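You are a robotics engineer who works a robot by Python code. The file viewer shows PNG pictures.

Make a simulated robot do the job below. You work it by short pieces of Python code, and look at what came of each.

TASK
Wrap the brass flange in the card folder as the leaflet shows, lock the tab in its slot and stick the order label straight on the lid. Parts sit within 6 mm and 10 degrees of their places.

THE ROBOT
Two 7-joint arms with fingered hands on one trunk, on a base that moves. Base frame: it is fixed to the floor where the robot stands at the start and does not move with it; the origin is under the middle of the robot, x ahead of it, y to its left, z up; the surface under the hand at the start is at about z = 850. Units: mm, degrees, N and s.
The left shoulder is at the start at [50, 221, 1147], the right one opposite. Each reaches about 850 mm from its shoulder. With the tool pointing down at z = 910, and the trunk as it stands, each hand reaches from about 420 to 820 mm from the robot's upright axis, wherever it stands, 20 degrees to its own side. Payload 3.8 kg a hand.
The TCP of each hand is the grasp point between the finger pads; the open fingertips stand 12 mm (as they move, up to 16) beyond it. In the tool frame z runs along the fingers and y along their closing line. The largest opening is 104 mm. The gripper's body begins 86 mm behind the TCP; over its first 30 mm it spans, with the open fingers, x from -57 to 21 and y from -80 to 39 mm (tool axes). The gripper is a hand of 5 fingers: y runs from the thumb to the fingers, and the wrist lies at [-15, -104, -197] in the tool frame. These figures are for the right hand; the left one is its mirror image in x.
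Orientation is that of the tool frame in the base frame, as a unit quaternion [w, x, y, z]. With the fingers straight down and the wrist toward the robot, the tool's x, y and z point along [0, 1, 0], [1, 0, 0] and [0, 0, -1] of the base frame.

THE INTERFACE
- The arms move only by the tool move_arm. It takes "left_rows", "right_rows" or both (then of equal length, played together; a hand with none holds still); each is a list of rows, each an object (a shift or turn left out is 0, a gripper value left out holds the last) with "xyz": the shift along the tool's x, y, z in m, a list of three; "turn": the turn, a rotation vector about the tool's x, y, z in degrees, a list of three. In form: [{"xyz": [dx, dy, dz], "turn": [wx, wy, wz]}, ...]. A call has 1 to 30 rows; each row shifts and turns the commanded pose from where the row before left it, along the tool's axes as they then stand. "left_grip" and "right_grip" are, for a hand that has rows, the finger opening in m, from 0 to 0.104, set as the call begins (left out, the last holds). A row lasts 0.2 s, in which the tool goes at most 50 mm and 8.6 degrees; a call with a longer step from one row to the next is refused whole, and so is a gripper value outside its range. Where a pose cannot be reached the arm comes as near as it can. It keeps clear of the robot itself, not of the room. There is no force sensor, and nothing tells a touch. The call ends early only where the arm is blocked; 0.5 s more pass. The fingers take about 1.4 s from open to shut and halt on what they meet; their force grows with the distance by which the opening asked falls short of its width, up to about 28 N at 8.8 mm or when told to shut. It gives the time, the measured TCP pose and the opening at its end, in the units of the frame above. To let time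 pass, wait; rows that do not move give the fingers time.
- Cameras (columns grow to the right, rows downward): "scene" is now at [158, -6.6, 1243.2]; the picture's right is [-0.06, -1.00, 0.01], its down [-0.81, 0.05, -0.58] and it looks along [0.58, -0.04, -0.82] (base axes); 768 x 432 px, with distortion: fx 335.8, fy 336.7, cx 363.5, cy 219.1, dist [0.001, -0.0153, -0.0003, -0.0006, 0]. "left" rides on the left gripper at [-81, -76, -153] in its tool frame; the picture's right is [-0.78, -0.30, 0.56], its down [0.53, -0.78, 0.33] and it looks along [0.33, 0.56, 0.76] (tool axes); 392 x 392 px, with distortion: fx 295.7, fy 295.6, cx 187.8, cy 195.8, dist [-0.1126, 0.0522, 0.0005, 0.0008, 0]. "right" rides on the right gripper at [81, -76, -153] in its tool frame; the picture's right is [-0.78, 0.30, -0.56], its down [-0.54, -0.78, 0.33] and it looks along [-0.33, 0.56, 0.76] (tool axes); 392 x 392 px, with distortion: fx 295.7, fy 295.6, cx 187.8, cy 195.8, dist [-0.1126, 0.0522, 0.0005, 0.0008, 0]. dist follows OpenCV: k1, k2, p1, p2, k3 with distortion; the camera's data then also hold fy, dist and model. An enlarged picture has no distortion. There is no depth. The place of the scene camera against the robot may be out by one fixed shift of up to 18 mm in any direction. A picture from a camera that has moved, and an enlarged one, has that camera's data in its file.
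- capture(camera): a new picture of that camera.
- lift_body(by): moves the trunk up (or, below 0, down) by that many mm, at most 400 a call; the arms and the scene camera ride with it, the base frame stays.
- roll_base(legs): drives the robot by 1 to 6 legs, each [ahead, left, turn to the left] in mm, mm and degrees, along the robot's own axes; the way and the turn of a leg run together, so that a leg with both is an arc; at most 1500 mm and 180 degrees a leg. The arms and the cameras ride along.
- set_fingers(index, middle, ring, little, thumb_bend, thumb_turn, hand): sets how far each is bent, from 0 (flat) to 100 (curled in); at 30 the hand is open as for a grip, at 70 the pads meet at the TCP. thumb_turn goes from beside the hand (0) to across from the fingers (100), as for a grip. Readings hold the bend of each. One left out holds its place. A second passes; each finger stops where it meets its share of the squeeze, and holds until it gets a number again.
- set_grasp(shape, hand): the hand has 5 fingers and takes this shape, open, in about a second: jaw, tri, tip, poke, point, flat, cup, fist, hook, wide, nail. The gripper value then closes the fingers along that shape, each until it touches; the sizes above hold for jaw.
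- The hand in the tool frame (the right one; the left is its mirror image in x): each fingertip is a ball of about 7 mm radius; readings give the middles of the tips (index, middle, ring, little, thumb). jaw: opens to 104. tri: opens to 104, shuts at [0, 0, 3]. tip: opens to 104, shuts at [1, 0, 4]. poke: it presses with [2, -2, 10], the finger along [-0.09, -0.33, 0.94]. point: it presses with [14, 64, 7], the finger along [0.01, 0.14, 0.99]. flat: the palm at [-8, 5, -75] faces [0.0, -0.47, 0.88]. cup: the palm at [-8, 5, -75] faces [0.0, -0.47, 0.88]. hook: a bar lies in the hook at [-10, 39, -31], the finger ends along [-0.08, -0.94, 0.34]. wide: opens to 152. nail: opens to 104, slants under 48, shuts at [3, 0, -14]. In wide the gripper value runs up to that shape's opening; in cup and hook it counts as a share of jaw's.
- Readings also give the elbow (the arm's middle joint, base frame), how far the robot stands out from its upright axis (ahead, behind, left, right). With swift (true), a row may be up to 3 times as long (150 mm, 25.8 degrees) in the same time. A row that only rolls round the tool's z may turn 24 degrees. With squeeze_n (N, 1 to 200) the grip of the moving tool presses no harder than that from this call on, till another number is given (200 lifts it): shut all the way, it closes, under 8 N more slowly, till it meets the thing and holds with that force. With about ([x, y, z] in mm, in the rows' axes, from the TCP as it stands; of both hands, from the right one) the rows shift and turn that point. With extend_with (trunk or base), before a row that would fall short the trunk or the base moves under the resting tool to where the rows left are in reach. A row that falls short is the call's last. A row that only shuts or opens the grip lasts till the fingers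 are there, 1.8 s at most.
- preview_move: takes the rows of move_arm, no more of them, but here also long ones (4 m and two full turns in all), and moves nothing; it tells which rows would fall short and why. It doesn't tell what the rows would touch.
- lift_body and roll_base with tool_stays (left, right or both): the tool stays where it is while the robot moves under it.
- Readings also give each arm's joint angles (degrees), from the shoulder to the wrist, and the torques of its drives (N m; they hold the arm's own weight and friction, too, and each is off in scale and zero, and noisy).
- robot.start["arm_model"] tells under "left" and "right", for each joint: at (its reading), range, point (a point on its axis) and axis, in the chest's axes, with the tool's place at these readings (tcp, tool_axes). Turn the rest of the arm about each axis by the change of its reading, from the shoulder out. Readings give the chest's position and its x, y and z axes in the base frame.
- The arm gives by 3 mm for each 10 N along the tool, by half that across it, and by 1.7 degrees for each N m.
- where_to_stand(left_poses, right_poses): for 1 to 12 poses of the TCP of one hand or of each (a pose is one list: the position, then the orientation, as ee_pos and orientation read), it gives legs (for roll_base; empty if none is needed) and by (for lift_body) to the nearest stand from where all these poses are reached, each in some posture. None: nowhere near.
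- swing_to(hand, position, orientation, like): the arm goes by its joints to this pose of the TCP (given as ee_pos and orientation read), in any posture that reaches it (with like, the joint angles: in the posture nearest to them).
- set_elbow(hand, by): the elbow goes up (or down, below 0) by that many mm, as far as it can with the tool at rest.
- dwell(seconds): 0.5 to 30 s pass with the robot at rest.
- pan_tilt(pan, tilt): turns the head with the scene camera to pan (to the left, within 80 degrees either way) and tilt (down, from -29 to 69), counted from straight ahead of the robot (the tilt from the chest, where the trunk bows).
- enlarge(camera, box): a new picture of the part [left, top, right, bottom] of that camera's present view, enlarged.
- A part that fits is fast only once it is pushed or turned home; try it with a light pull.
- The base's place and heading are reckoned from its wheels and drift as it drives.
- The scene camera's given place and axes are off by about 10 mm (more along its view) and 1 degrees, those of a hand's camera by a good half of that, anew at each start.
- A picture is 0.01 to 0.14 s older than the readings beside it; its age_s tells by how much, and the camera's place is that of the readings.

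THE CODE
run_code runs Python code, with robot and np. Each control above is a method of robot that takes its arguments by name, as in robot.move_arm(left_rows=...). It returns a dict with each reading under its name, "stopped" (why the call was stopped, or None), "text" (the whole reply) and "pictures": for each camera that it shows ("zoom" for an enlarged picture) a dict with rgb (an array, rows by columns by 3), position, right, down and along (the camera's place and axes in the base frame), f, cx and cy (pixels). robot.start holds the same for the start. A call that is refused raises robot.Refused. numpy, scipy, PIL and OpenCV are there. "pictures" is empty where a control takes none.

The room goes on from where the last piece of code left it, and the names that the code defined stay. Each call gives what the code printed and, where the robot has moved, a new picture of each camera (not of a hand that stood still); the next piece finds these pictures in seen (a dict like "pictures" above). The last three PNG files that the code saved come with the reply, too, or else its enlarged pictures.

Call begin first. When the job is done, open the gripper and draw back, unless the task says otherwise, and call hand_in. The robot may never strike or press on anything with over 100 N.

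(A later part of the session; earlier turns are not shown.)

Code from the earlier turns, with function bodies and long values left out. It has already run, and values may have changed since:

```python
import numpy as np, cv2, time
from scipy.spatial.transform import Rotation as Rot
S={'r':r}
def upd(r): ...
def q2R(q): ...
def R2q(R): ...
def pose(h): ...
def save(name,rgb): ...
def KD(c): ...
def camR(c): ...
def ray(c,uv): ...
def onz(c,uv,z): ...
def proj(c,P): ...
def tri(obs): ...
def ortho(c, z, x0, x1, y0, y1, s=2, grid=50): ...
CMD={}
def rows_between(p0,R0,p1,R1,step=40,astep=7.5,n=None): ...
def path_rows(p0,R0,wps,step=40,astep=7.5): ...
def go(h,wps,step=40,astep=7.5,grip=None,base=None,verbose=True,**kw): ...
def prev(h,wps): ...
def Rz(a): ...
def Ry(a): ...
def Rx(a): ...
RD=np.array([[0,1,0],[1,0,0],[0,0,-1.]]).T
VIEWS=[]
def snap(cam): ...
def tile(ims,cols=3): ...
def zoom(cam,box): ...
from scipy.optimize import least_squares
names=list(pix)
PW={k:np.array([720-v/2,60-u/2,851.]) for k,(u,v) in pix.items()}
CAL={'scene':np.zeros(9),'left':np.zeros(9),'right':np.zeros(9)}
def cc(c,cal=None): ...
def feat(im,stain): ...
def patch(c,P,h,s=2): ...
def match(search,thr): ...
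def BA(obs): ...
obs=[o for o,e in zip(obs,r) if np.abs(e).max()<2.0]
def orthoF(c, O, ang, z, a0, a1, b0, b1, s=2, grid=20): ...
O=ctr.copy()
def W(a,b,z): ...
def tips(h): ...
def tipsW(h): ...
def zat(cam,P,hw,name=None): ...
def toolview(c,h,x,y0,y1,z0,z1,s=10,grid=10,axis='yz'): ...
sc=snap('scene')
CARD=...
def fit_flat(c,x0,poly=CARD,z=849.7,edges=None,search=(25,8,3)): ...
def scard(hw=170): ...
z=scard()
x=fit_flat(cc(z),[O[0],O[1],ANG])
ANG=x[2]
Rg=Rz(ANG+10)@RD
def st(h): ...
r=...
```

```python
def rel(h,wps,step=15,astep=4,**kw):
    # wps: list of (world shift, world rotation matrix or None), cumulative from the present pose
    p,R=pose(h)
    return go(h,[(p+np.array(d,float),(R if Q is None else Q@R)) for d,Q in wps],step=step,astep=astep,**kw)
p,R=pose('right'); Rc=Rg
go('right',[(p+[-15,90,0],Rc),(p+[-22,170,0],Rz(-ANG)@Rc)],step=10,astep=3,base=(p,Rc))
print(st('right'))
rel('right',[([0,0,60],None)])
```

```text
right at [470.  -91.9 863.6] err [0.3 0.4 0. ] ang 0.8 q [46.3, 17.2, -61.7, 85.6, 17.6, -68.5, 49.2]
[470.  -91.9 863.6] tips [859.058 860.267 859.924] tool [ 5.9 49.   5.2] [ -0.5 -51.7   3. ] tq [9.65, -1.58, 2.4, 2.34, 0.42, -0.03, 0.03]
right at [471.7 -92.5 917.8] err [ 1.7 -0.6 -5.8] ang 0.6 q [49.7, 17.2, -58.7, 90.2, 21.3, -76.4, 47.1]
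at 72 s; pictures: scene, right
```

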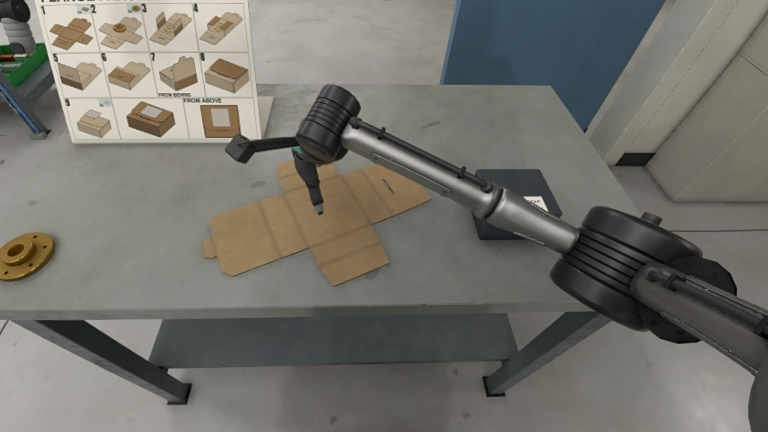

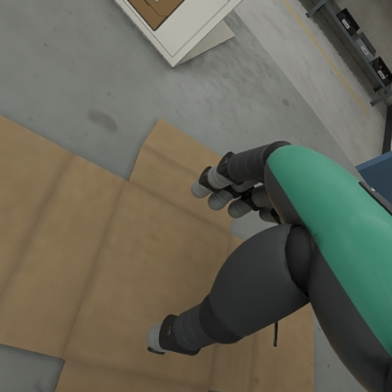

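```python
def sync(h=None):
    for k in ([h] if h else ['left','right']): CMD[k]=pose(k)
def blend(h,a=0.35):
    p,R=pose(h); pc,Rc=CMD[h]
    CMD[h]=(pc+a*(p-pc), Rc@Rot.from_rotvec(a*Rot.from_matrix(Rc.T@R).as_rotvec()).as_matrix())
def report(h):
    p,R=pose(h); pc,Rc=CMD[h]
    print(h,'at',np.round(p,1),'err',np.round(p-pc,1),'ang',np.round(np.degrees(Rot.from_matrix(R@Rc.T).as_rotvec()),1),'q',S['r'][h+'_joint angles'])
def go(h,wps,step=40,astep=7.5,grip=None,free=False,verbose=True,**kw):
    p0,R0=CMD[h]
    rows,p1,R1=path_rows(p0,R0,wps,step,astep)
    for i in range(0,len(rows),30):
        a={h+'_rows':rows[i:i+30]}
        if grip is not None: a[h+'_grip']=grip
        r=upd(robot.move_arm(**a,**kw))
        if r['stopped']: break
    CMD[h]=(p1,R1)
    if verbose: report(h)
    if r['stopped']: sync(h); raise RuntimeError('stopped: '+str(r['stopped']))
    if free: blend(h)
    return r
def go2(lw,rw,grips={},verbose=True,**kw):
    # equal-length lists of poses, one row each
    rows={}
    for h,w in(('left',lw),('right',rw)):
        p0,R0=CMD[h]; rr=[]
        for p,R in w:
            p=np.array(p,float); R=R0 if R is None else R
            rr+=rows_between(p0,R0,p,R,n=1); p0,R0=p,R
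        rows[h]=rr; CMD[h]=(p0,R0)
    for i in range(0,len(lw),30):
        r=upd(robot.move_arm(left_rows=rows['left'][i:i+30],right_rows=rows['right'][i:i+30],**{k+'_grip':v for k,v in grips.items()},**kw))
        if r['stopped']: sync(); raise RuntimeError('stopped: '+str(r['stopped']))
    if verbose: report('left');report('right')
def rel(h,d,Q=None,step=15,astep=4,**kw):
    p,R=CMD[h]; return go(h,[(p+np.array(d,float),R if Q is None else Q@R)],step=step,astep=astep,**kw)
AM=robot.start['arm_model']
def fk(h,q,r=None):
    r=S['r'] if r is None else r
    m=AM[h]; Rc=np.array(r['chest axes']).T; pc=np.array(r['chest position'])
    R=Rc.copy(); t=pc.copy(); pts=[];axs=[]
    for i in range(7):
        a=np.array(m['axis'][i]);a=a/np.linalg.norm(a);P=np.array(m['point'][i])
        pts.append(R@P+t);axs.append(R@a)
        Q=Rot.from_rotvec(a*np.radians(q[i]-m['at'][i])).as_matrix()
        t=t+R@(P-Q@P); R=R@Q
    return R@np.array(m['tcp'])+t,R@np.array(m['tool_axes']).T,np.array(pts),np.array(axs)
def tq(h): return np.array(S['r'][h+'_joint torques'],float)
def force(h,t0,P=None):
    p,R,pts,axs=fk(h,S['r'][h+'_joint angles']); P=p if P is None else P
    J=np.cross(axs,(P-pts)/1000); w=1/np.array([.4,.4,.3,.3,.08,.08,.08])
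    return np.linalg.lstsq(J*w[:,None],-(tq(h)-t0)*w,rcond=None)[0]
sync()
for h in('left','right'): print(fk(h,S['r'][h+'_joint angles'])[0],pose(h)[0])
PARK={'right':(np.array([400,-400,1100.]),Rz(30)@RD),'left':(np.array([400,200,1100.]),Rz(-30)@RD)}
go('right',[([470,-120,1000],None),PARK['right']],free=True)
names=[k for k in names if k not in('st1','st3','st4','L2')]
def BA(obs):
    def unpack(x):
        cal={'scene':x[:9],'left':np.r_[x[9:15],0,0,0],'right':np.r_[x[15:21],0,0,0]}
        return cal,{k:x[21+3*j:24+3*j] for j,k in enumerate(names)}
    def res(x):
        cal,P=unpack(x); cs=[cc(v,cal) for v in VIEWS]
        r=[(proj(cs[i],P[k])[0]-uv)*300/cs[i]['f']/0.5 for i,k,uv,_ in obs]
        pr=np.r_[x[:3]/7,x[3:6]/0.7,x[6:9]/10,x[9:12]/4,x[12:15]/0.5,x[15:18]/4,x[18:21]/0.5]
        zz=[(P[k][2]-(850 if k.startswith('st') else 852.3))/0.5 for k in names]
        return np.r_[np.concatenate(r),pr,zz]
    x0=np.r_[CAL['scene'],CAL['left'][:6],CAL['right'][:6],np.concatenate([PW[k] for k in names])]
    s=least_squares(res,x0,loss='soft_l1')
    cal,P=unpack(s.x); CAL.update(cal); PW.update(P)
    r=res(s.x)[:2*len(obs)].reshape(-1,2)*0.5
    print('n',len(obs),'median px',np.median(np.linalg.norm(r,axis=1)),'max',np.abs(r).max())
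    return r
CAL0={k:v.copy() for k,v in CAL.items()}
BA(obs); print(CAL); print({k:PW[k] for k in('B_ll','B_lr','B_nr','B_nl')})
O[:2]=[470,-92]; ANG=10
z=scard(); x=fit_flat(cc(z),[470,-92,12],z=852.5,search=(30,20,8,3)); O[:2]=x[:2]; ANG=x[2]
```

```text
[ 402.173   99.595 1229.412] [ 402.5   98.1 1230. ]
[471.577 -92.54  917.742] [471.7 -92.5 917.8]
right at [ 400.6 -401.5 1102.2] err [ 0.6 -1.5  2.2] ang [ 0.4  0.2 -0.3] q [38.8, 70.7, -20.3, 112.5, 81.5, -74.6, 0.5]
n 176 median px 0.28624678139535104 max 1.4110570678120615
{'scene': array([-14.352,   3.934,  -2.171,   0.663,  -0.289,   0.815,   4.96 ,  -3.429, -11.692]), 'left': array([ 1.296, -5.881, -1.544,  0.664, -0.588,  0.028,  0.   ,  0.   ,  0.   ]), 'right': array([ 0.581, -1.32 , -1.289, -0.262, -0.037, -0.792,  0.   ,  0.   ,  0.   ])}
{'B_ll': array([ 528.721, -175.133,  852.14 ]), 'B_lr': array([ 584.62 , -280.564,  852.328]), 'B_nr': array([ 457.563, -347.678,  852.308]), 'B_nl': array([ 401.629, -241.419,  852.109])}
fit [ 473.963 -115.778   16.457] n 316 / 316 med 0.24136363876940414
at 74 s; pictures: scene, right, 126_zoom.png
```

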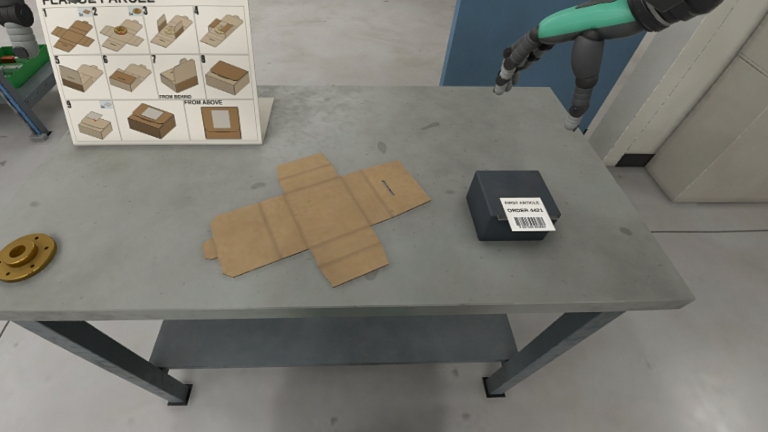

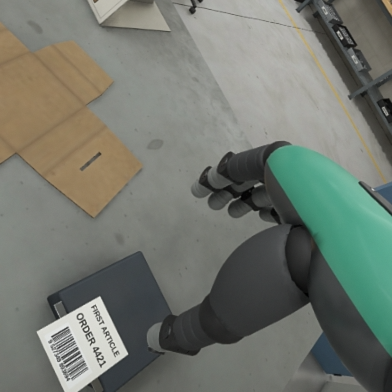

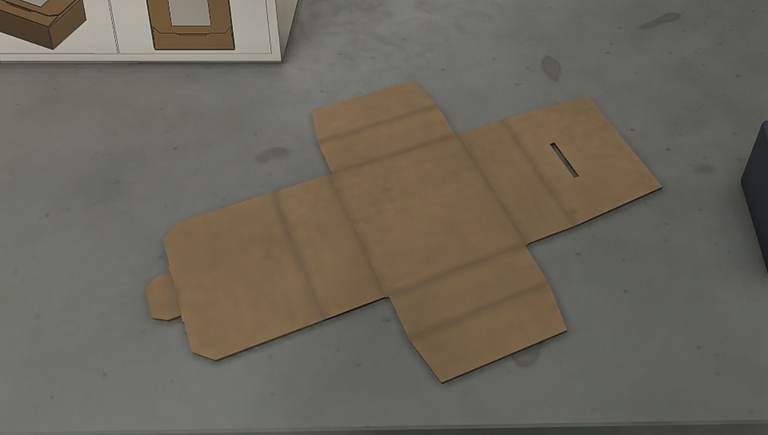

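```python
ZT=850.; ZC=853.
RL=Rz(ANG-25)@RD; RR=Rz(ANG+15)@RD
go('left',[PARK['left'],(W(0,155,900),RL)],grip=0.05,free=True)
go('right',[(W(0,-160,1000),RR),(W(0,-160,900),RR)],grip=0.05,free=True)
go2([(W(0,155,875),RL)],[(W(0,-160,875),RR)]); blend('left');blend('right')
print(tipsW('left')[:,2],tipsW('right')[:,2])
zl=875-(tipsW('left')[:,2].min()-860)-3.5; zr=875-(tipsW('right')[:,2].min()-860)-3.5
t0={h:tq(h) for h in('left','right')}
go2([(W(0,155,870),RL),(W(0,155,zl),RL)],[(W(0,-160,870),RR),(W(0,-160,zr),RR)])
print(force('left',t0['left']),force('right',t0['right']))
lw=[];rw=[];A0=ANG;O0=O.copy()
for s in np.linspace(0,1,13)[1:]:
    ANG=A0*(1-s); O=O0+s*np.array([0,16,0])
    lw.append((W(0,155,zl),Rz(ANG-25)@RD)); rw.append((W(0,-160,zr),Rz(ANG+15)@RD))
go2(lw,rw)
go2([(W(0,155,z),None) for z in(870,900,940)],[(W(0,-160,z),None) for z in(870,900,940)])
go('right',[PARK['right']],free=True); go('left',[PARK['left']],free=True)
z=scard(); x=fit_flat(cc(z),[O[0],O[1],3],z=852.5,search=(30,20,8,3)); O[:2]=x[:2]; ANG=x[2]
```

```text
left at [ 401.1  189.1 1114.3] err [-29.  156.2 214.3] ang [ -0.2   0.2 -18.1] q [74.3, 79.9, -60.2, 114.3, -92.6, 65.3, -172.3]
right at [ 518.2 -270.9  896.6] err [-1.1 -1.7 -3.4] ang [ 0.1 -0.2 -0.1] q [44.4, 35.1, -43.3, 81.8, 52.7, -58.8, -3.4]
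Traceback (most recent call last):
  File "code22", line 6, in <module>
    go2([(W(0,155,875),RL)],[(W(0,-160,875),RR)]); blend('left');blend('right')
    ~~~^^^^^^^^^^^^^^^^^^^^^^^^^^^^^^^^^^^^^^^^^^
  File "code21", line 33, in go2
    r=upd(robot.move_arm(left_rows=rows['left'][i:i+30],right_rows=rows['right'][i:i+30],**{k+'_grip':v for k,v in grips.items()},**kw))
          ~~~~~~~~~~~~~~^^^^^^^^^^^^^^^^^^^^^^^^^^^^^^^^^^^^^^^^^^^^^^^^^^^^^^^^^^^^^^^^^^^^^^^^^^^^^^^^^^^^^^^^^^^^^^^^^^^^^^^^^^^^^^^
Refused: row 1 steps farther than a row can; nothing moved
at 78 s; pictures: scene, right, left
```

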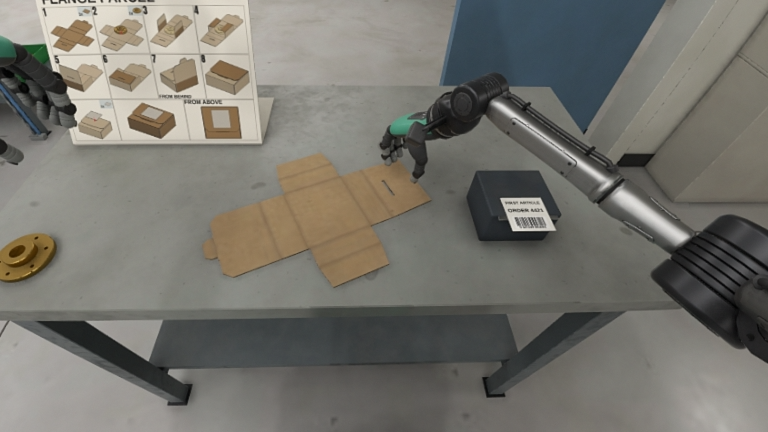

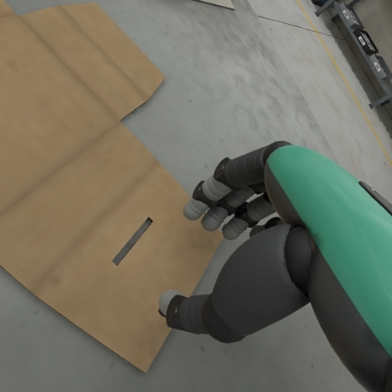

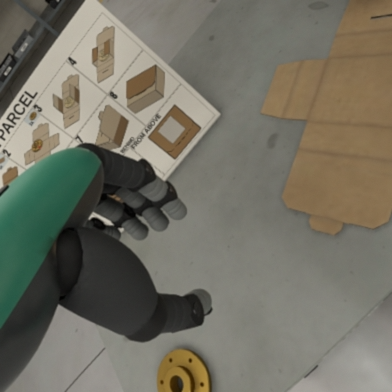

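```python
sync()
_move=robot.move_arm
def chk(r):
    upd(r)
    extra=[l for l in r['text'].split('\n') if 'short' in l or 'block' in l]
    if extra and not r['stopped']: r['stopped']=' | '.join(extra); print('SHORT:',r['stopped'])
    return r
def go(h,wps,step=40,astep=7.5,grip=None,free=False,verbose=True,**kw):
    p0,R0=CMD[h]
    rows,p1,R1=path_rows(p0,R0,wps,step,astep)
    for i in range(0,len(rows),30):
        a={h+'_rows':rows[i:i+30]}
        if grip is not None: a[h+'_grip']=grip
        r=chk(robot.move_arm(**a,**kw))
        if r['stopped']: break
    CMD[h]=(p1,R1)
    if verbose: report(h)
    if r['stopped'] or np.linalg.norm(pose(h)[0]-p1)>20: sync(h); raise RuntimeError('stopped: '+str(r['stopped']))
    if free: blend(h)
    return r
def go2(lw,rw,grips={},verbose=True,**kw):
    rows={};new={}
    for h,w in(('left',lw),('right',rw)):
        p0,R0=CMD[h]; rr=[]
        for p,R in w:
            p=np.array(p,float); R=R0 if R is None else R
            rr+=rows_between(p0,R0,p,R,n=1); p0,R0=p,R
        rows[h]=rr; new[h]=(p0,R0)
    for i in range(0,len(lw),30):
        r=chk(robot.move_arm(left_rows=rows['left'][i:i+30],right_rows=rows['right'][i:i+30],**{k+'_grip':v for k,v in grips.items()},**kw))
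        if r['stopped']: sync(); raise RuntimeError('stopped: '+str(r['stopped']))
    CMD.update(new)
    if verbose: report('left');report('right')
go('left',[([380,200,1170],Rz(-15)@RD)])
r=chk(robot.swing_to(hand='left',position=[380,200,1170],orientation=R2q(Rz(-30)@RD),like=[45,70,-25,112,81,-75,0]))
print(r['left_joint angles'],r['left_ee_pos']); sync('left')
```

```text
left at [ 379.5  201.3 1169.4] err [-0.5  1.3 -0.6] ang [-0.2 -0.6  0.2] q [78.9, 82.9, -55.7, 119.1, -95.1, 73.8, -157.9]
[49.3, 73.0, -20.3, 113.7, 87.6, -82.9, 3.0] [380.0, 200.0, 1170.2]
at 84 s; pictures: scene, left
```

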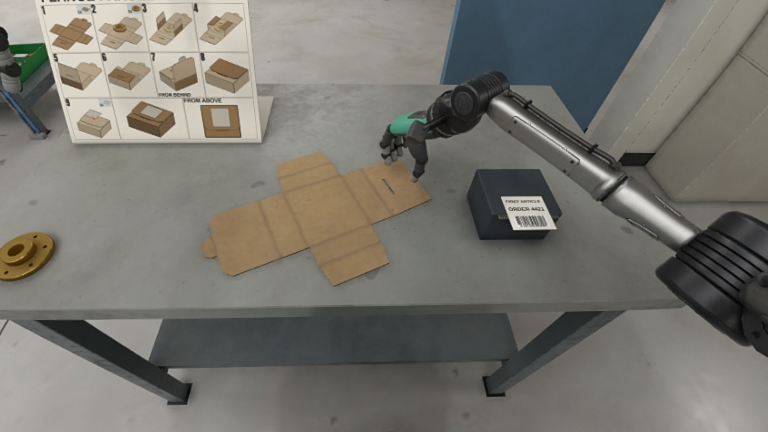

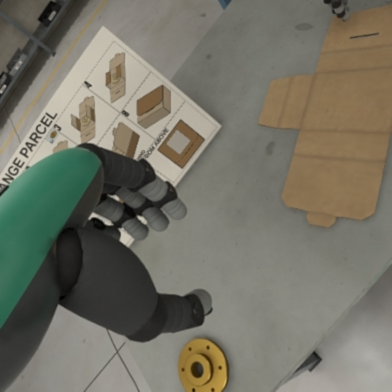

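```python
go('left',[(W(0,155,900),RL)],grip=0.05,free=True)
go('right',[(W(0,-160,895),RR)],free=True)
go2([(W(0,155,875),RL)],[(W(0,-160,875),RR)]); blend('left');blend('right')
print(tipsW('left')[:,2],tipsW('right')[:,2])
zl=CMD['left'][0][2]-(tipsW('left')[:,2].min()-860)-3.5; zr=CMD['right'][0][2]-(tipsW('right')[:,2].min()-860)-3.5
t0={h:tq(h) for h in('left','right')}
go2([(W(0,155,870),RL),(W(0,155,zl),RL)],[(W(0,-160,870),RR),(W(0,-160,zr),RR)])
print(force('left',t0['left']),force('right',t0['right']))
lw=[];rw=[];A0=ANG;O0=O.copy()
for s in np.linspace(0,1,13)[1:]:
    ANG=A0*(1-s); O=O0+s*np.array([0,16,0])
    lw.append((W(0,155,zl),Rz(ANG-25)@RD)); rw.append((W(0,-160,zr),Rz(ANG+15)@RD))
go2(lw,rw)
go2([(W(0,155,z),None) for z in(870,900,940)],[(W(0,-160,z),None) for z in(870,900,940)])
go('right',[PARK['right']],free=True); go('left',[PARK['left']],free=True)
z=scard(); x=fit_flat(cc(z),[O[0],O[1],3],z=852.5,search=(30,20,8,3)); O[:2]=x[:2]; ANG=x[2]
```

```text
left at [429.4  29.9 899.4] err [-0.7 -3.  -0.6] ang [-0.6 -0.2 -0.2] q [35.5, 41.3, -48.5, 109.4, 27.1, -70.5, 43.0]
right at [ 518.6 -267.6  895.8] err [-0.7  1.6  0.8] ang [-0.1  0.2  0.1] q [45.7, 35.3, -44.7, 81.5, 53.3, -58.8, -2.9]
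left at [430.2  31.6 876.3] err [ 0.1 -1.3  1.3] ang [ 0.1 -0.2 -0.4] q [33.9, 40.6, -49.5, 107.0, 24.7, -67.6, 43.1]
right at [ 518.1 -269.5  875.9] err [-1.2 -0.3  0.9] ang [-0.1  0.2  0.1] q [44.3, 34.6, -45.1, 79.5, 52.9, -56.4, -4.1]
[872.922 873.352 876.585 888.517 873.069] [871.556 871.754 875.659 888.051 872.745]
left at [431.6  33.  865.9] err [1.5 0.1 6.9] ang [-0.1 -0.2  0.3] q [33.2, 39.9, -49.8, 105.1, 23.8, -66.3, 43.3]
right at [ 518.2 -268.5  864.3] err [-1.1  0.7  4. ] ang [ 0.  -0.2  0.1] q [43.7, 33.8, -45.4, 78.0, 52.4, -54.6, -4.7]
[-0.241  0.979 10.162] [ 1.11  -0.307  3.877]
left at [473.2  53.6 865.3] err [-0.8 -1.6  6.3] ang [-0.4 -0.1  0.1] q [40.9, 41.5, -51.7, 92.5, 44.5, -54.0, 16.3]
right at [ 474.1 -258.4  864.8] err [0.1 1.4 4.5] ang [ 0.  -0.2 -0. ] q [34.7, 36.8, -43.8, 94.6, 32.3, -60.7, 25.4]
left at [476.2  56.9 939.9] err [ 2.2  1.7 -0.1] ang [ 0.1 -0.1  0.1] q [46.0, 44.0, -48.2, 99.2, 48.8, -63.7, 17.2]
right at [ 472.  -257.1  942.5] err [-2.   2.7  2.5] ang [-0.1 -0.1 -0. ] q [39.6, 38.7, -40.4, 102.1, 37.1, -71.4, 25.8]
right at [ 399.2 -398.2 1102.8] err [-0.8  1.8  2.8] ang [-0.  -0.3  0.3] q [36.5, 68.7, -16.6, 113.2, 80.1, -76.6, 0.0]
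left at [ 399.8  201.3 1101.2] err [-0.2  1.3  1.2] ang [-0.1 -0.1  0.2] q [45.5, 76.4, -29.8, 112.8, 85.6, -69.3, 0.5]
fit [ 476.872 -103.509    5.113] n 316 / 316 med 0.2550310585075491
at 96 s; pictures: scene, right, left, 144_zoom.png
```

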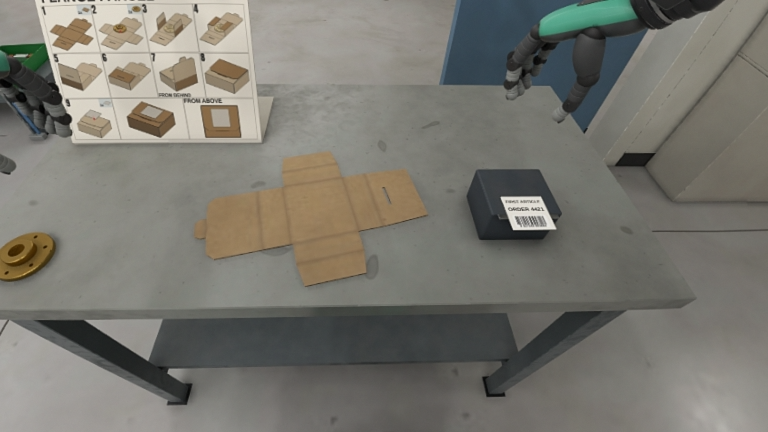

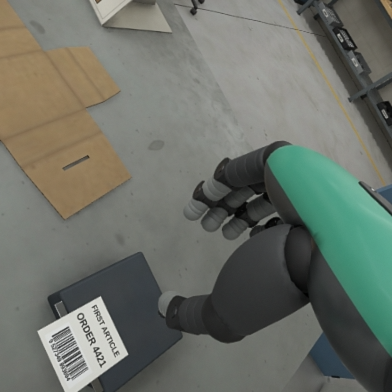

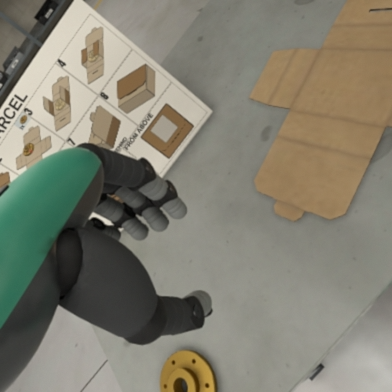

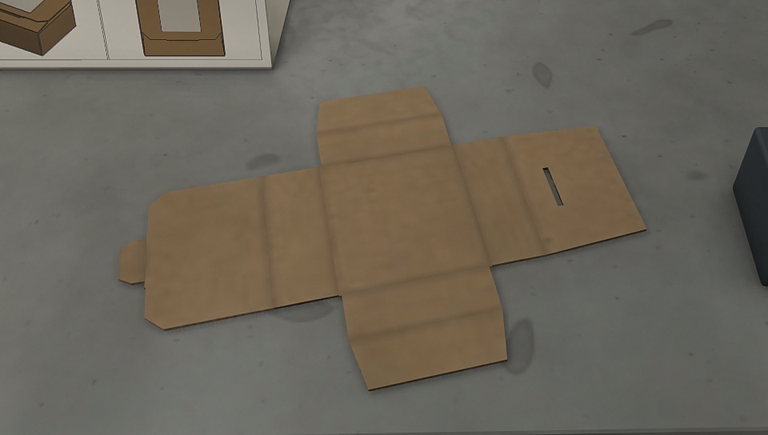

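```python
upd(robot.pan_tilt(pan=35,tilt=38))
zf=zat('scene',[443,405,862],64,'z0.png')
zl_=zat('left',[443,405,862],50,'z1.png')
zq=zat('scene',[770,290,1050],64,'z2.png')
```

```text
at 98 s; pictures: scene, z0.png, z1.png, z2.png
```

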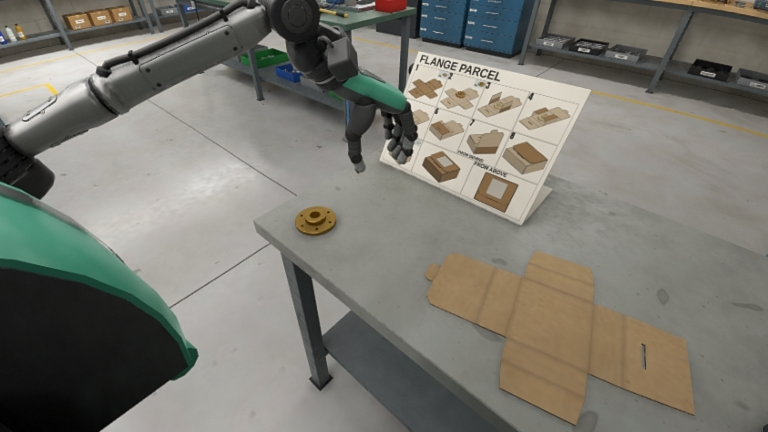

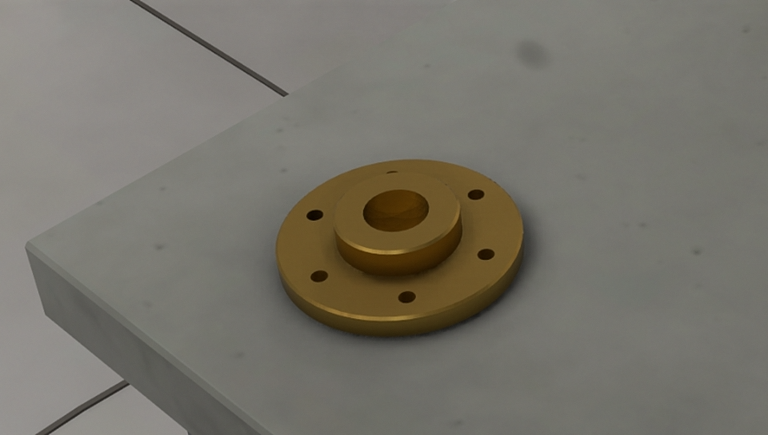

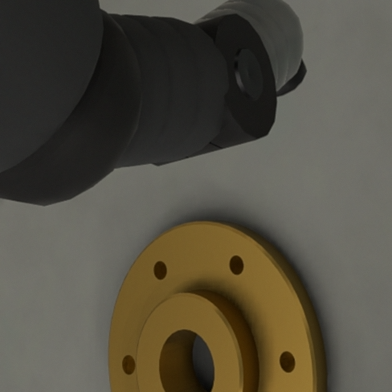

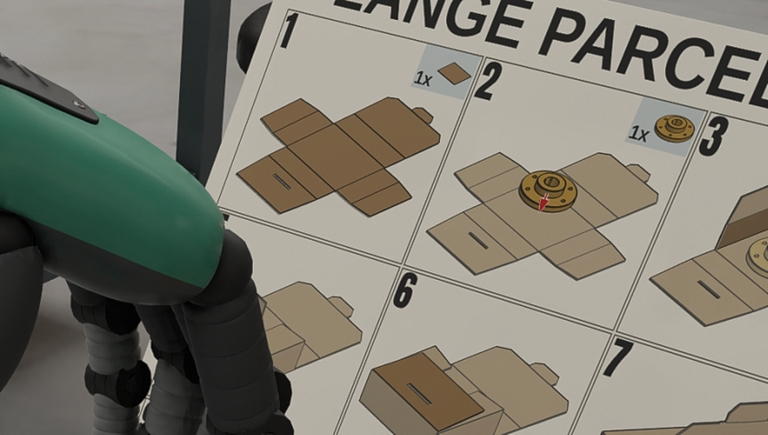

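```python
go('left',[([520,260,1150],Ry(-15)@RD)],free=True)
c=snap('left'); save('t.png',c['rgb'])
```

```text
left at [ 519.7  259.5 1149.3] err [-0.3 -0.5 -0.7] ang [-0.1  0.1  0.3] q [54.8, 63.5, -31.9, 99.5, 55.7, -67.2, 24.7]
at 99 s; pictures: scene, left, t.png
```

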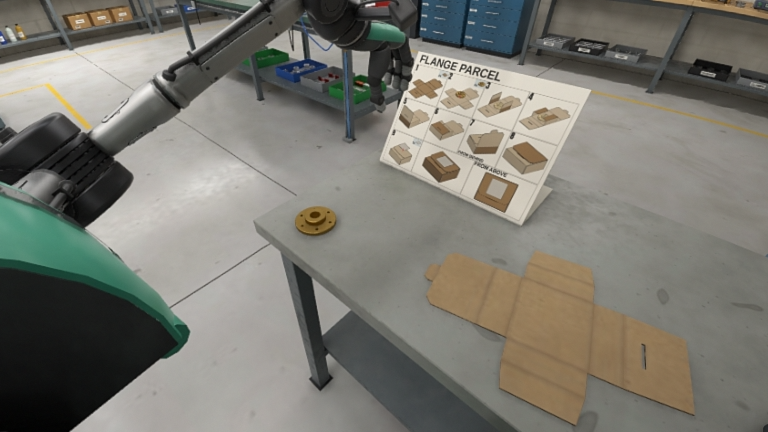

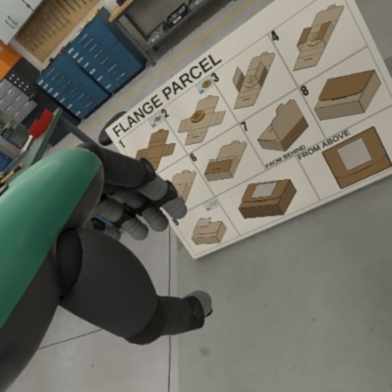

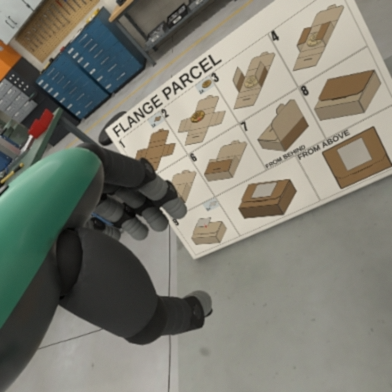

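```python
def up(im,k=2): return cv2.resize(np.asarray(im),None,fx=k,fy=k,interpolation=cv2.INTER_CUBIC)
q2=zoom('left',[168,86,234,152]); save('z0.png',up(q2['rgb']))
q3=zoom('left',[220,46,286,112]); save('z1.png',up(q3['rgb']))
q9=zoom('left',[315,118,391,194]); save('z2.png',up(q9['rgb']))
```

```text
at 99 s; pictures: z0.png, z1.png, z2.png
```

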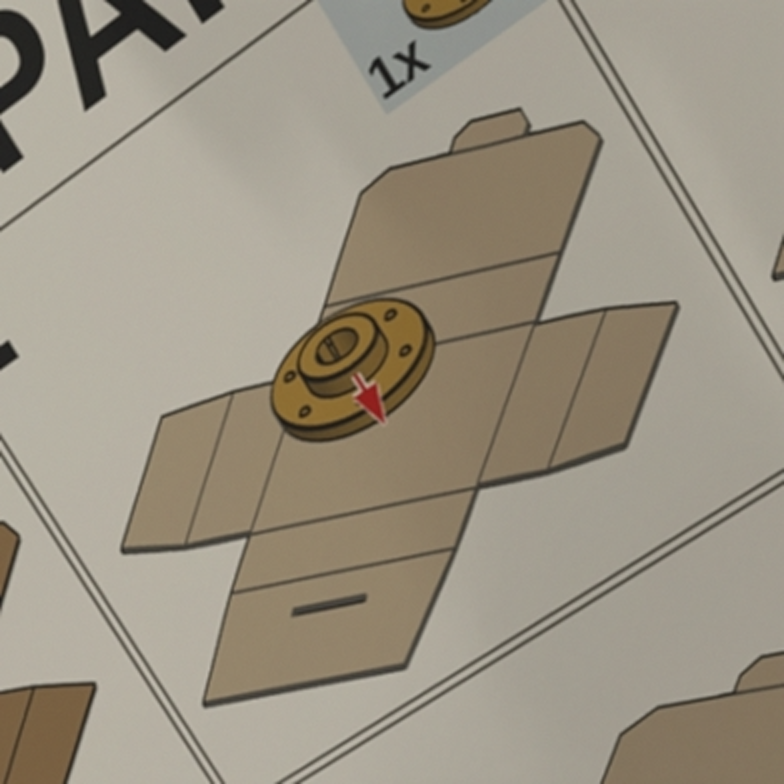

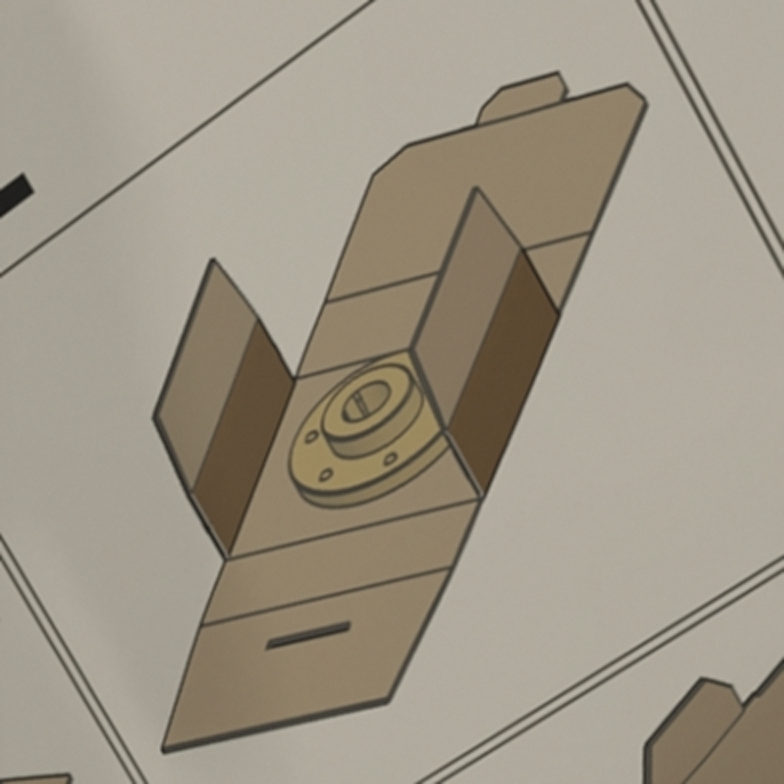

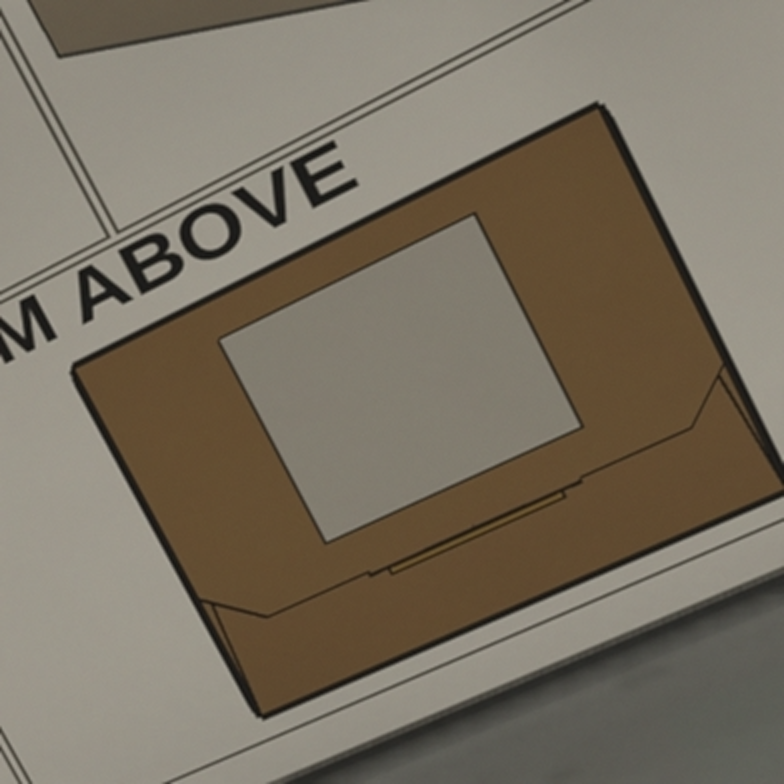

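```python
np.set_printoptions(precision=2,suppress=True,linewidth=200)
def Hm(src,dst): return cv2.findHomography(np.array(src,float),np.array(dst,float))[0]
def ap(H,p): return cv2.perspectiveTransform(np.array([p],float),H)[0]
# step 2: lid up (b+), picture right = a+
H=Hm([(537,322),(478,486),(250,533),(678,303),(626,446),(122,549),(162,416),(204,704),(406,664),(360,193),(602,138)],
     [(71.5,61),(71.5,-59),(-71.5,-59),(158.5,52),(158.5,-52),(-158.5,-52),(-158.5,52),(-65,-196.5),(65,-196.5),(-71.5,193),(71.5,193)])
h=ap(H,[(390,314),(405,350),(304,411),(289,376)]); c0=h.mean(0); print(h-c0,np.degrees(np.arctan2(*(h-c0).T[::-1])))
H=Hm([(294,379),(226,559),(482,497),(163,748),(388,700),(373,176),(647,101)],[(-71.5,61),(-71.5,-59),(71.5,-59),(-65,-196.5),(65,-196.5),(-71.5,193),(71.5,193)])
print('step3',ap(H,[(311,436),(325,474),(390,458)]))
H=Hm([(74,369),(602,104),(788,490),(262,716)],[(-73,64),(73,64),(73,-62),(-73,-62)])
print('label',ap(H,[(219,340),(475,213),(583,426),(326,543)]),'lid edge',ap(H,[(268,617),(691,428)]),'slot',ap(H,[(393,574),(565,496)]))
# real flange
for a,b in [((476,194),(237,265)),((486,254),(287,362)),((315,215),(128,364))]:
    pass
for z in(858,860,862):
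    hs=np.array([onz(cc(zf),uv,z) for uv in[(476,194),(486,254),(407,297),(319,276),(315,215)]])
    hl=np.array([onz(cc(zl_),uv,z) for uv in[(237,265),(287,362),(160,270),(128,364)]])
    print(z,hs[:,:2],hl[:,:2])
```

```text
[[ 18.02  31.32]
 [ 35.98   0.16]
 [-18.08 -31.17]
 [-35.92  -0.31]] [  60.09    0.25 -120.12 -179.51]
step3 [[-47.89  16.91]
 [-30.09 -13.85]
 [  5.87 -13.65]]
label [[-35.63  52.12]
 [ 35.33  52.21]
 [ 35.75 -18.97]
 [-35.63 -19.12]] lid edge [[-58.64 -33.11]
 [ 58.78 -32.95]] slot [[-23.83 -36.79]
 [ 24.13 -36.3 ]]
858 [[477.18 390.42]
 [452.07 364.62]
 [417.14 373.4 ]
 [407.27 408.18]
 [432.29 433.71]] [[453.27 367.25]
 [418.48 376.61]
 [478.73 393.37]
 [469.19 428.42]]
860 [[475.42 388.74]
 [450.41 363.05]
 [415.62 371.79]
 [405.79 406.43]
 [430.71 431.86]] [[452.47 366.23]
 [417.86 375.54]
 [477.81 392.21]
 [468.32 427.09]]
862 [[473.66 387.07]
 [448.76 361.47]
 [414.1  370.18]
 [404.31 404.68]
 [429.13 430.01]] [[451.68 365.21]
 [417.24 374.47]
 [476.89 391.06]
 [467.44 425.76]]
at 99 s; pictures: none, as the robot has not moved
```

```python
FL=np.array([442,399.5,850])
RF=Rz(5)@RD
go('left',[([450,380,1050],RF),(FL+[0,0,90],RF)],free=True)
chk(robot.set_grasp(shape='tri',hand='left'))
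go('left',[(FL+[0,0,80],RF)],grip=0.085,free=True)
print(tips('left'))
def draw(c,curves,col=(0,255,0),k=1):
    im=np.ascontiguousarray(up(c['rgb'],k) if k!=1 else np.asarray(c['rgb']).copy())
    for cv_ in curves:
        uv=(proj(cc(c),cv_)+0.5)*k-0.5
        if uv.min()<-5000: continue
        if len(uv)==1: cv2.drawMarker(im,tuple(int(round(t)) for t in uv[0]),(255,0,0),0,9,1)
        else: cv2.polylines(im,[np.round(uv*16).astype(np.int32)],False,col,1,cv2.LINE_AA,4)
    return im
def circ(C,r,z): 
    t=np.linspace(0,2*np.pi,50); return np.c_[C[0]+r*np.cos(t),C[1]+r*np.sin(t),np.full(50,z)]
def flange(C,z0,a): return [circ(C,46,z0),circ(C,46,z0+10),circ(C,23,z0+24),circ(C,12,z0+24)]+[circ(C+Rz(a+60*i)@[36,0,0],3,z0+10) for i in range(6)]
z1=zat('left',FL+[0,0,15],70); z2=zat('scene',FL+[0,0,15],64)
save('z0.png',draw(z1,flange(FL,850,-14.5),k=2)); save('z1.png',draw(z2,flange(FL,850,-14.5)))
```

```text
left at [442.2 399.9 939.8] err [ 0.2  0.4 -0.2] ang [-0.1 -0.2  0.1] q [30.1, 77.4, -36.4, 86.9, 71.0, -44.6, 13.5]
left at [444.1 398.4 929.4] err [ 2.1 -1.1 -0.6] ang [-0.1 -0.2  0.1] q [29.6, 76.6, -36.7, 86.2, 70.4, -43.7, 13.4]
[[ -8.3  50.7   3.6]
 [  9.1  51.9   3.9]
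 [ 25.1  -7.1 -55.3]
 [ 36.5  -8.2 -61.7]
 [  0.1 -51.6   3.3]]
at 104 s; pictures: scene, left, z0.png, z1.png
```

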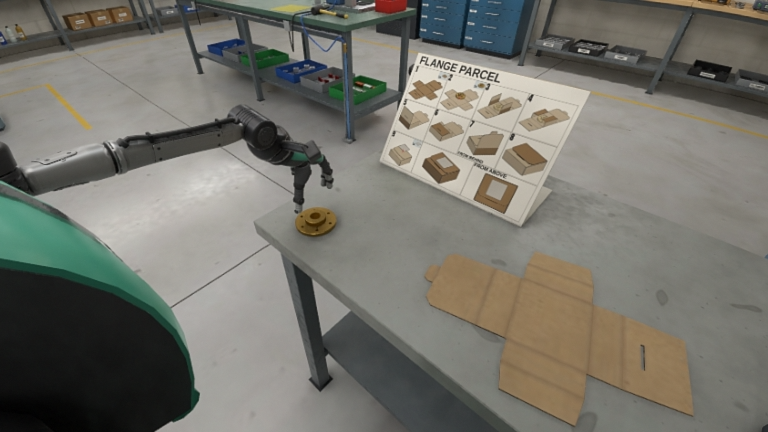

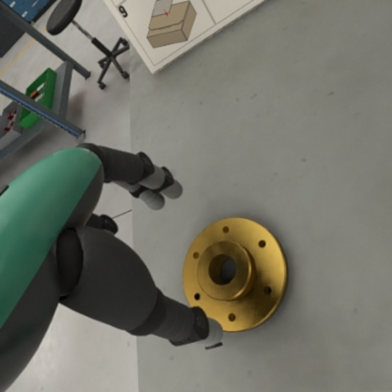

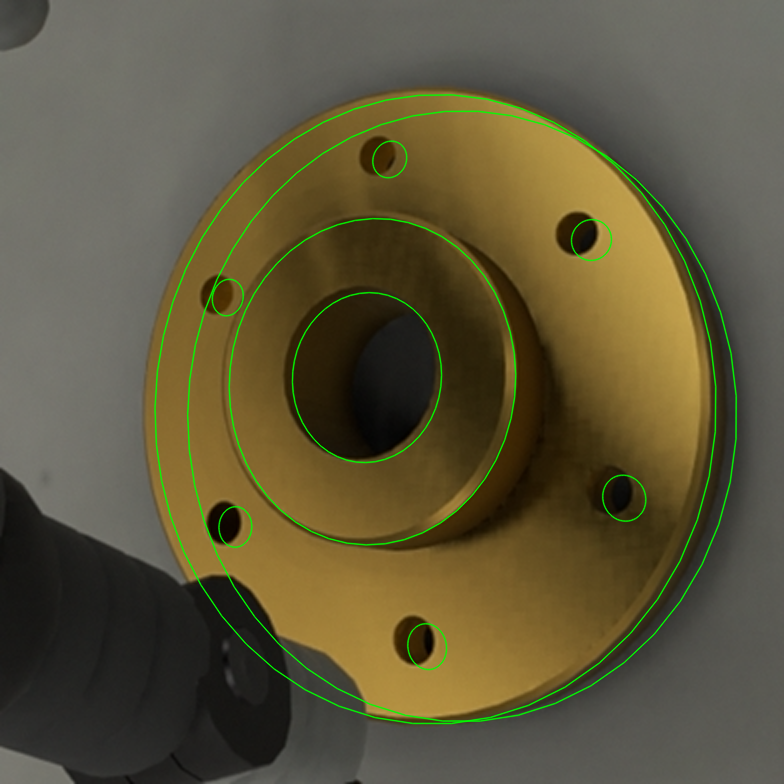

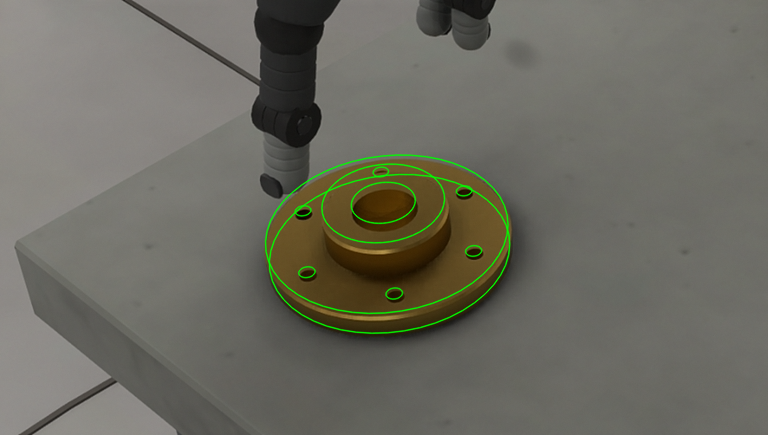

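```python
FL=np.array([442.5,401,850])
go('left',[(FL+[0,0,40],RF)],grip=0.066,free=True)
t0=tq('left')
go('left',[(FL+[0,0,21],RF)],step=8)
print(tipsW('left')[[0,1,4]],force('left',t0))
r=chk(robot.move_arm(left_rows=[{}],left_grip=0.0)); print(r['left_finger_gap'],tips('left')[[0,1,4]],tipsW('left')[[0,1,4]])
go('left',[(FL+[0,0,50],RF)],step=6)
print(S['r']['left_finger_gap'],tips('left')[[0,1,4]],force('left',t0))
z2=zat('scene',FL+[0,0,35],64,'z1.png')
```

```text
left at [442.5 401.7 889.5] err [ 0.   0.7 -0.5] ang [ 0.1  0.3 -0.4] q [28.4, 72.7, -38.1, 81.7, 69.0, -40.9, 10.9]
left at [442.3 401.5 870.7] err [-0.2  0.5 -0.3] ang [ 0.1  0.1 -0.1] q [27.4, 71.2, -38.6, 80.0, 68.2, -38.6, 10.7]
[[482.7  396.27 866.13]
 [481.46 414.03 867.36]
 [401.95 397.91 867.45]] [ 1.84  0.43 -2.39]
0.4 [[-7.1  1.5  3. ]
 [ 8.7  3.   3.5]
 [-1.  -5.   2.7]] [[444.4  394.56 867.89]
 [444.53 410.43 867.41]
 [437.4  400.08 868.21]]
left at [443.5 401.3 900. ] err [1.  0.3 0. ] ang [ 0.1  0.1 -0.1] q [28.2, 73.8, -37.3, 83.0, 69.4, -41.5, 11.7]
0.4 [[-9.6  1.8  2.6]
 [ 8.7 -0.2  1.5]
 [-0.1  1.4  0. ]] [ 1.58  0.59 -1.51]
at 111 s; pictures: scene, left, z1.png
```

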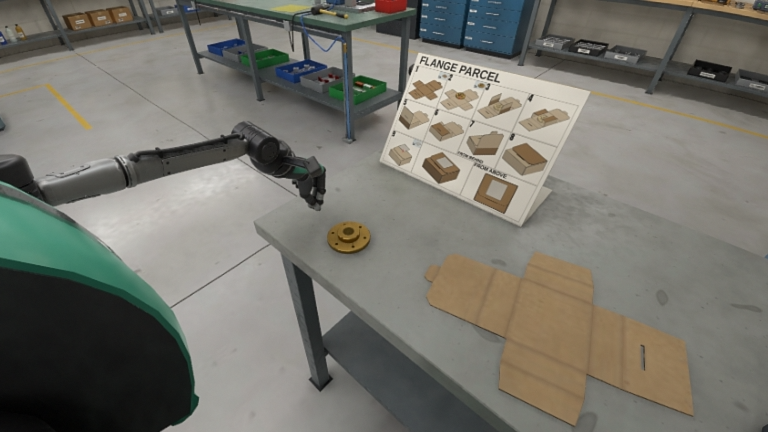

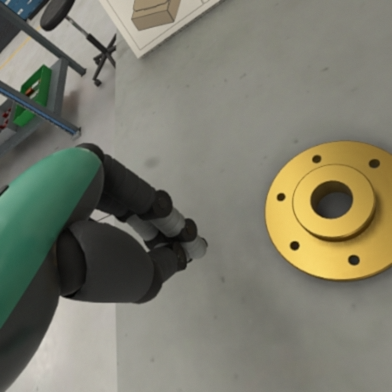

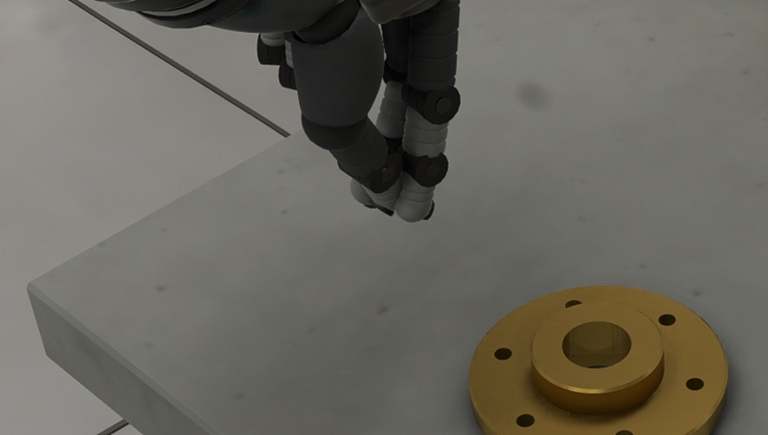

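```python
def fit_flange(c,z0,guess,dark=0.62):
    # holes found in an orthophoto at the plate's top
    s=4; im=ortho(cc(c),z0+9,guess[0]-70,guess[0]+70,guess[1]-70,guess[1]+70,s=s,grid=0).astype(np.float32)
    g=im[...,0]; d=cv2.GaussianBlur(g,(0,0),14)-cv2.GaussianBlur(g,(0,0),6)
    brass=cv2.GaussianBlur(((im[...,0]-im[...,2])/(im[...,0]+1)>0.5).astype(np.float32),(0,0),16)
    d=np.clip(d,-5,20)*(brass>0.4)
    best=None
    from scipy.ndimage import map_coordinates
    A=np.arange(0,60,1.0); X=np.arange(-25,25.1,0.5)
    XX,YY=np.meshgrid(X,X,indexing='ij')
    for a in A:
        sc=0
        for i in range(6):
            t=np.radians(a+60*i)
            sc=sc+map_coordinates(d,[(70-XX-36*np.cos(t))*s,(70-YY-36*np.sin(t))*s],order=1)
        j=np.unravel_index(sc.argmax(),sc.shape)
        if best is None or sc[j]>best[0]: best=(sc[j],guess[0]+XX[j],guess[1]+YY[j],a)
    print('flange',np.round(best,1)); return np.array([best[1],best[2],z0]),best[3]
def flange(C,z0,a): return [circ(C,46,z0+9),circ(C,23,z0+21),circ(C,12,z0+21)]+[circ(C+Rz(a+60*i)@[36,0,0],3,z0+9) for i in range(6)]
c=snap('left'); g=onz(cc(c),(336,208),859); print(g)
go('left',[([g[0],g[1]+10,930],RF)],grip=0.075,free=True)
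z1=zat('left',g,75); z2=zat('scene',g,64)
FL,FA=fit_flange(z1,850,g); fit_flange(z2,850,g)
save('z0.png',draw(z1,flange(FL,850,FA),k=1))
```

```text
[444.12 307.07 859.  ]
left at [442.1 316.1 931.3] err [-2.  -1.   1.3] ang [ 0.1  0.1 -0.1] q [29.3, 73.8, -36.8, 98.3, 56.5, -49.9, 30.2]
flange [120.  444.6 307.6  49. ]
flange [120.  443.1 306.1  51. ]
at 112 s; pictures: scene, left, z0.png
```

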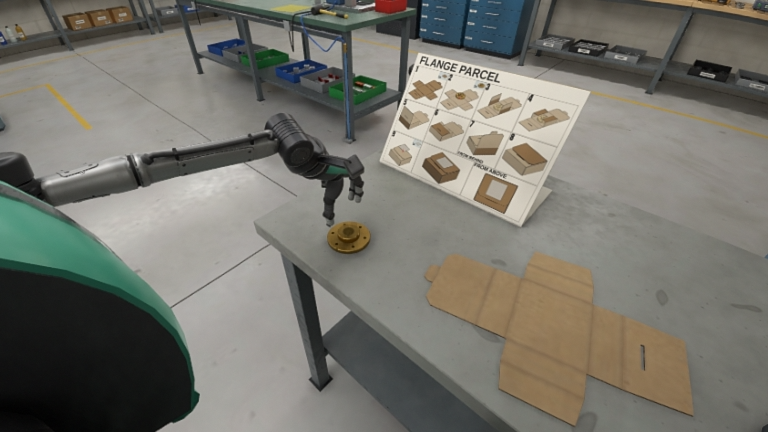

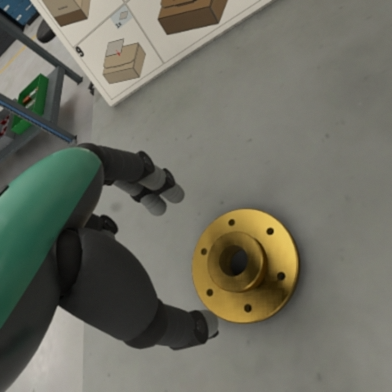

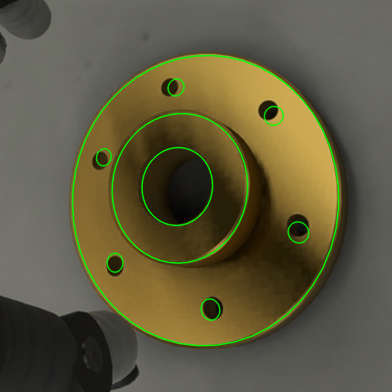

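```python
FL=np.array([444.3,307.5,850]); FA=51
go('left',[(FL+[0,0,40],RF)],grip=0.06,free=True)
t0=tq('left')
go('left',[(FL+[0,0,21],RF)],step=8)
print(tipsW('left')[[0,1,4]]-FL,force('left',t0))
r=chk(robot.move_arm(left_rows=[{}],left_grip=0.05,squeeze_n=7)); print(r['left_finger_gap'],tipsW('left')[[0,1,4]]-FL)
r=chk(robot.move_arm(left_rows=[{}],left_grip=0.04,squeeze_n=7)); print(r['left_finger_gap'],tipsW('left')[[0,1,4]]-FL)
z2=zat('scene',FL+[0,0,25],64,'z1.png'); z1=zat('left',FL+[0,0,15],85,'z0.png')
```

```text
left at [444.6 307.9 891.2] err [0.3 0.4 1.2] ang [ 0.1  0.1 -0.1] q [27.6, 69.4, -38.6, 95.2, 51.5, -47.1, 31.5]
left at [444.5 308.1 871.5] err [0.2 0.6 0.5] ang [-0.1 -0.1 -0.1] q [28.5, 69.0, -41.6, 93.9, 50.3, -44.6, 32.7]
[[ 38.08  -5.56  18.06]
 [ 36.26  13.15  17.84]
 [-37.85  -2.7   19.25]] [-1.39  0.23  5.27]
45.9 [[ 29.08  -5.7   17.55]
 [ 26.43  12.14  18.53]
 [-31.48  -1.81  18.46]]
43.4 [[ 27.95  -4.52  17.75]
 [ 24.9   12.18  19.12]
 [-29.95  -2.3   18.76]]
at 116 s; pictures: scene, left, z1.png, z0.png
```

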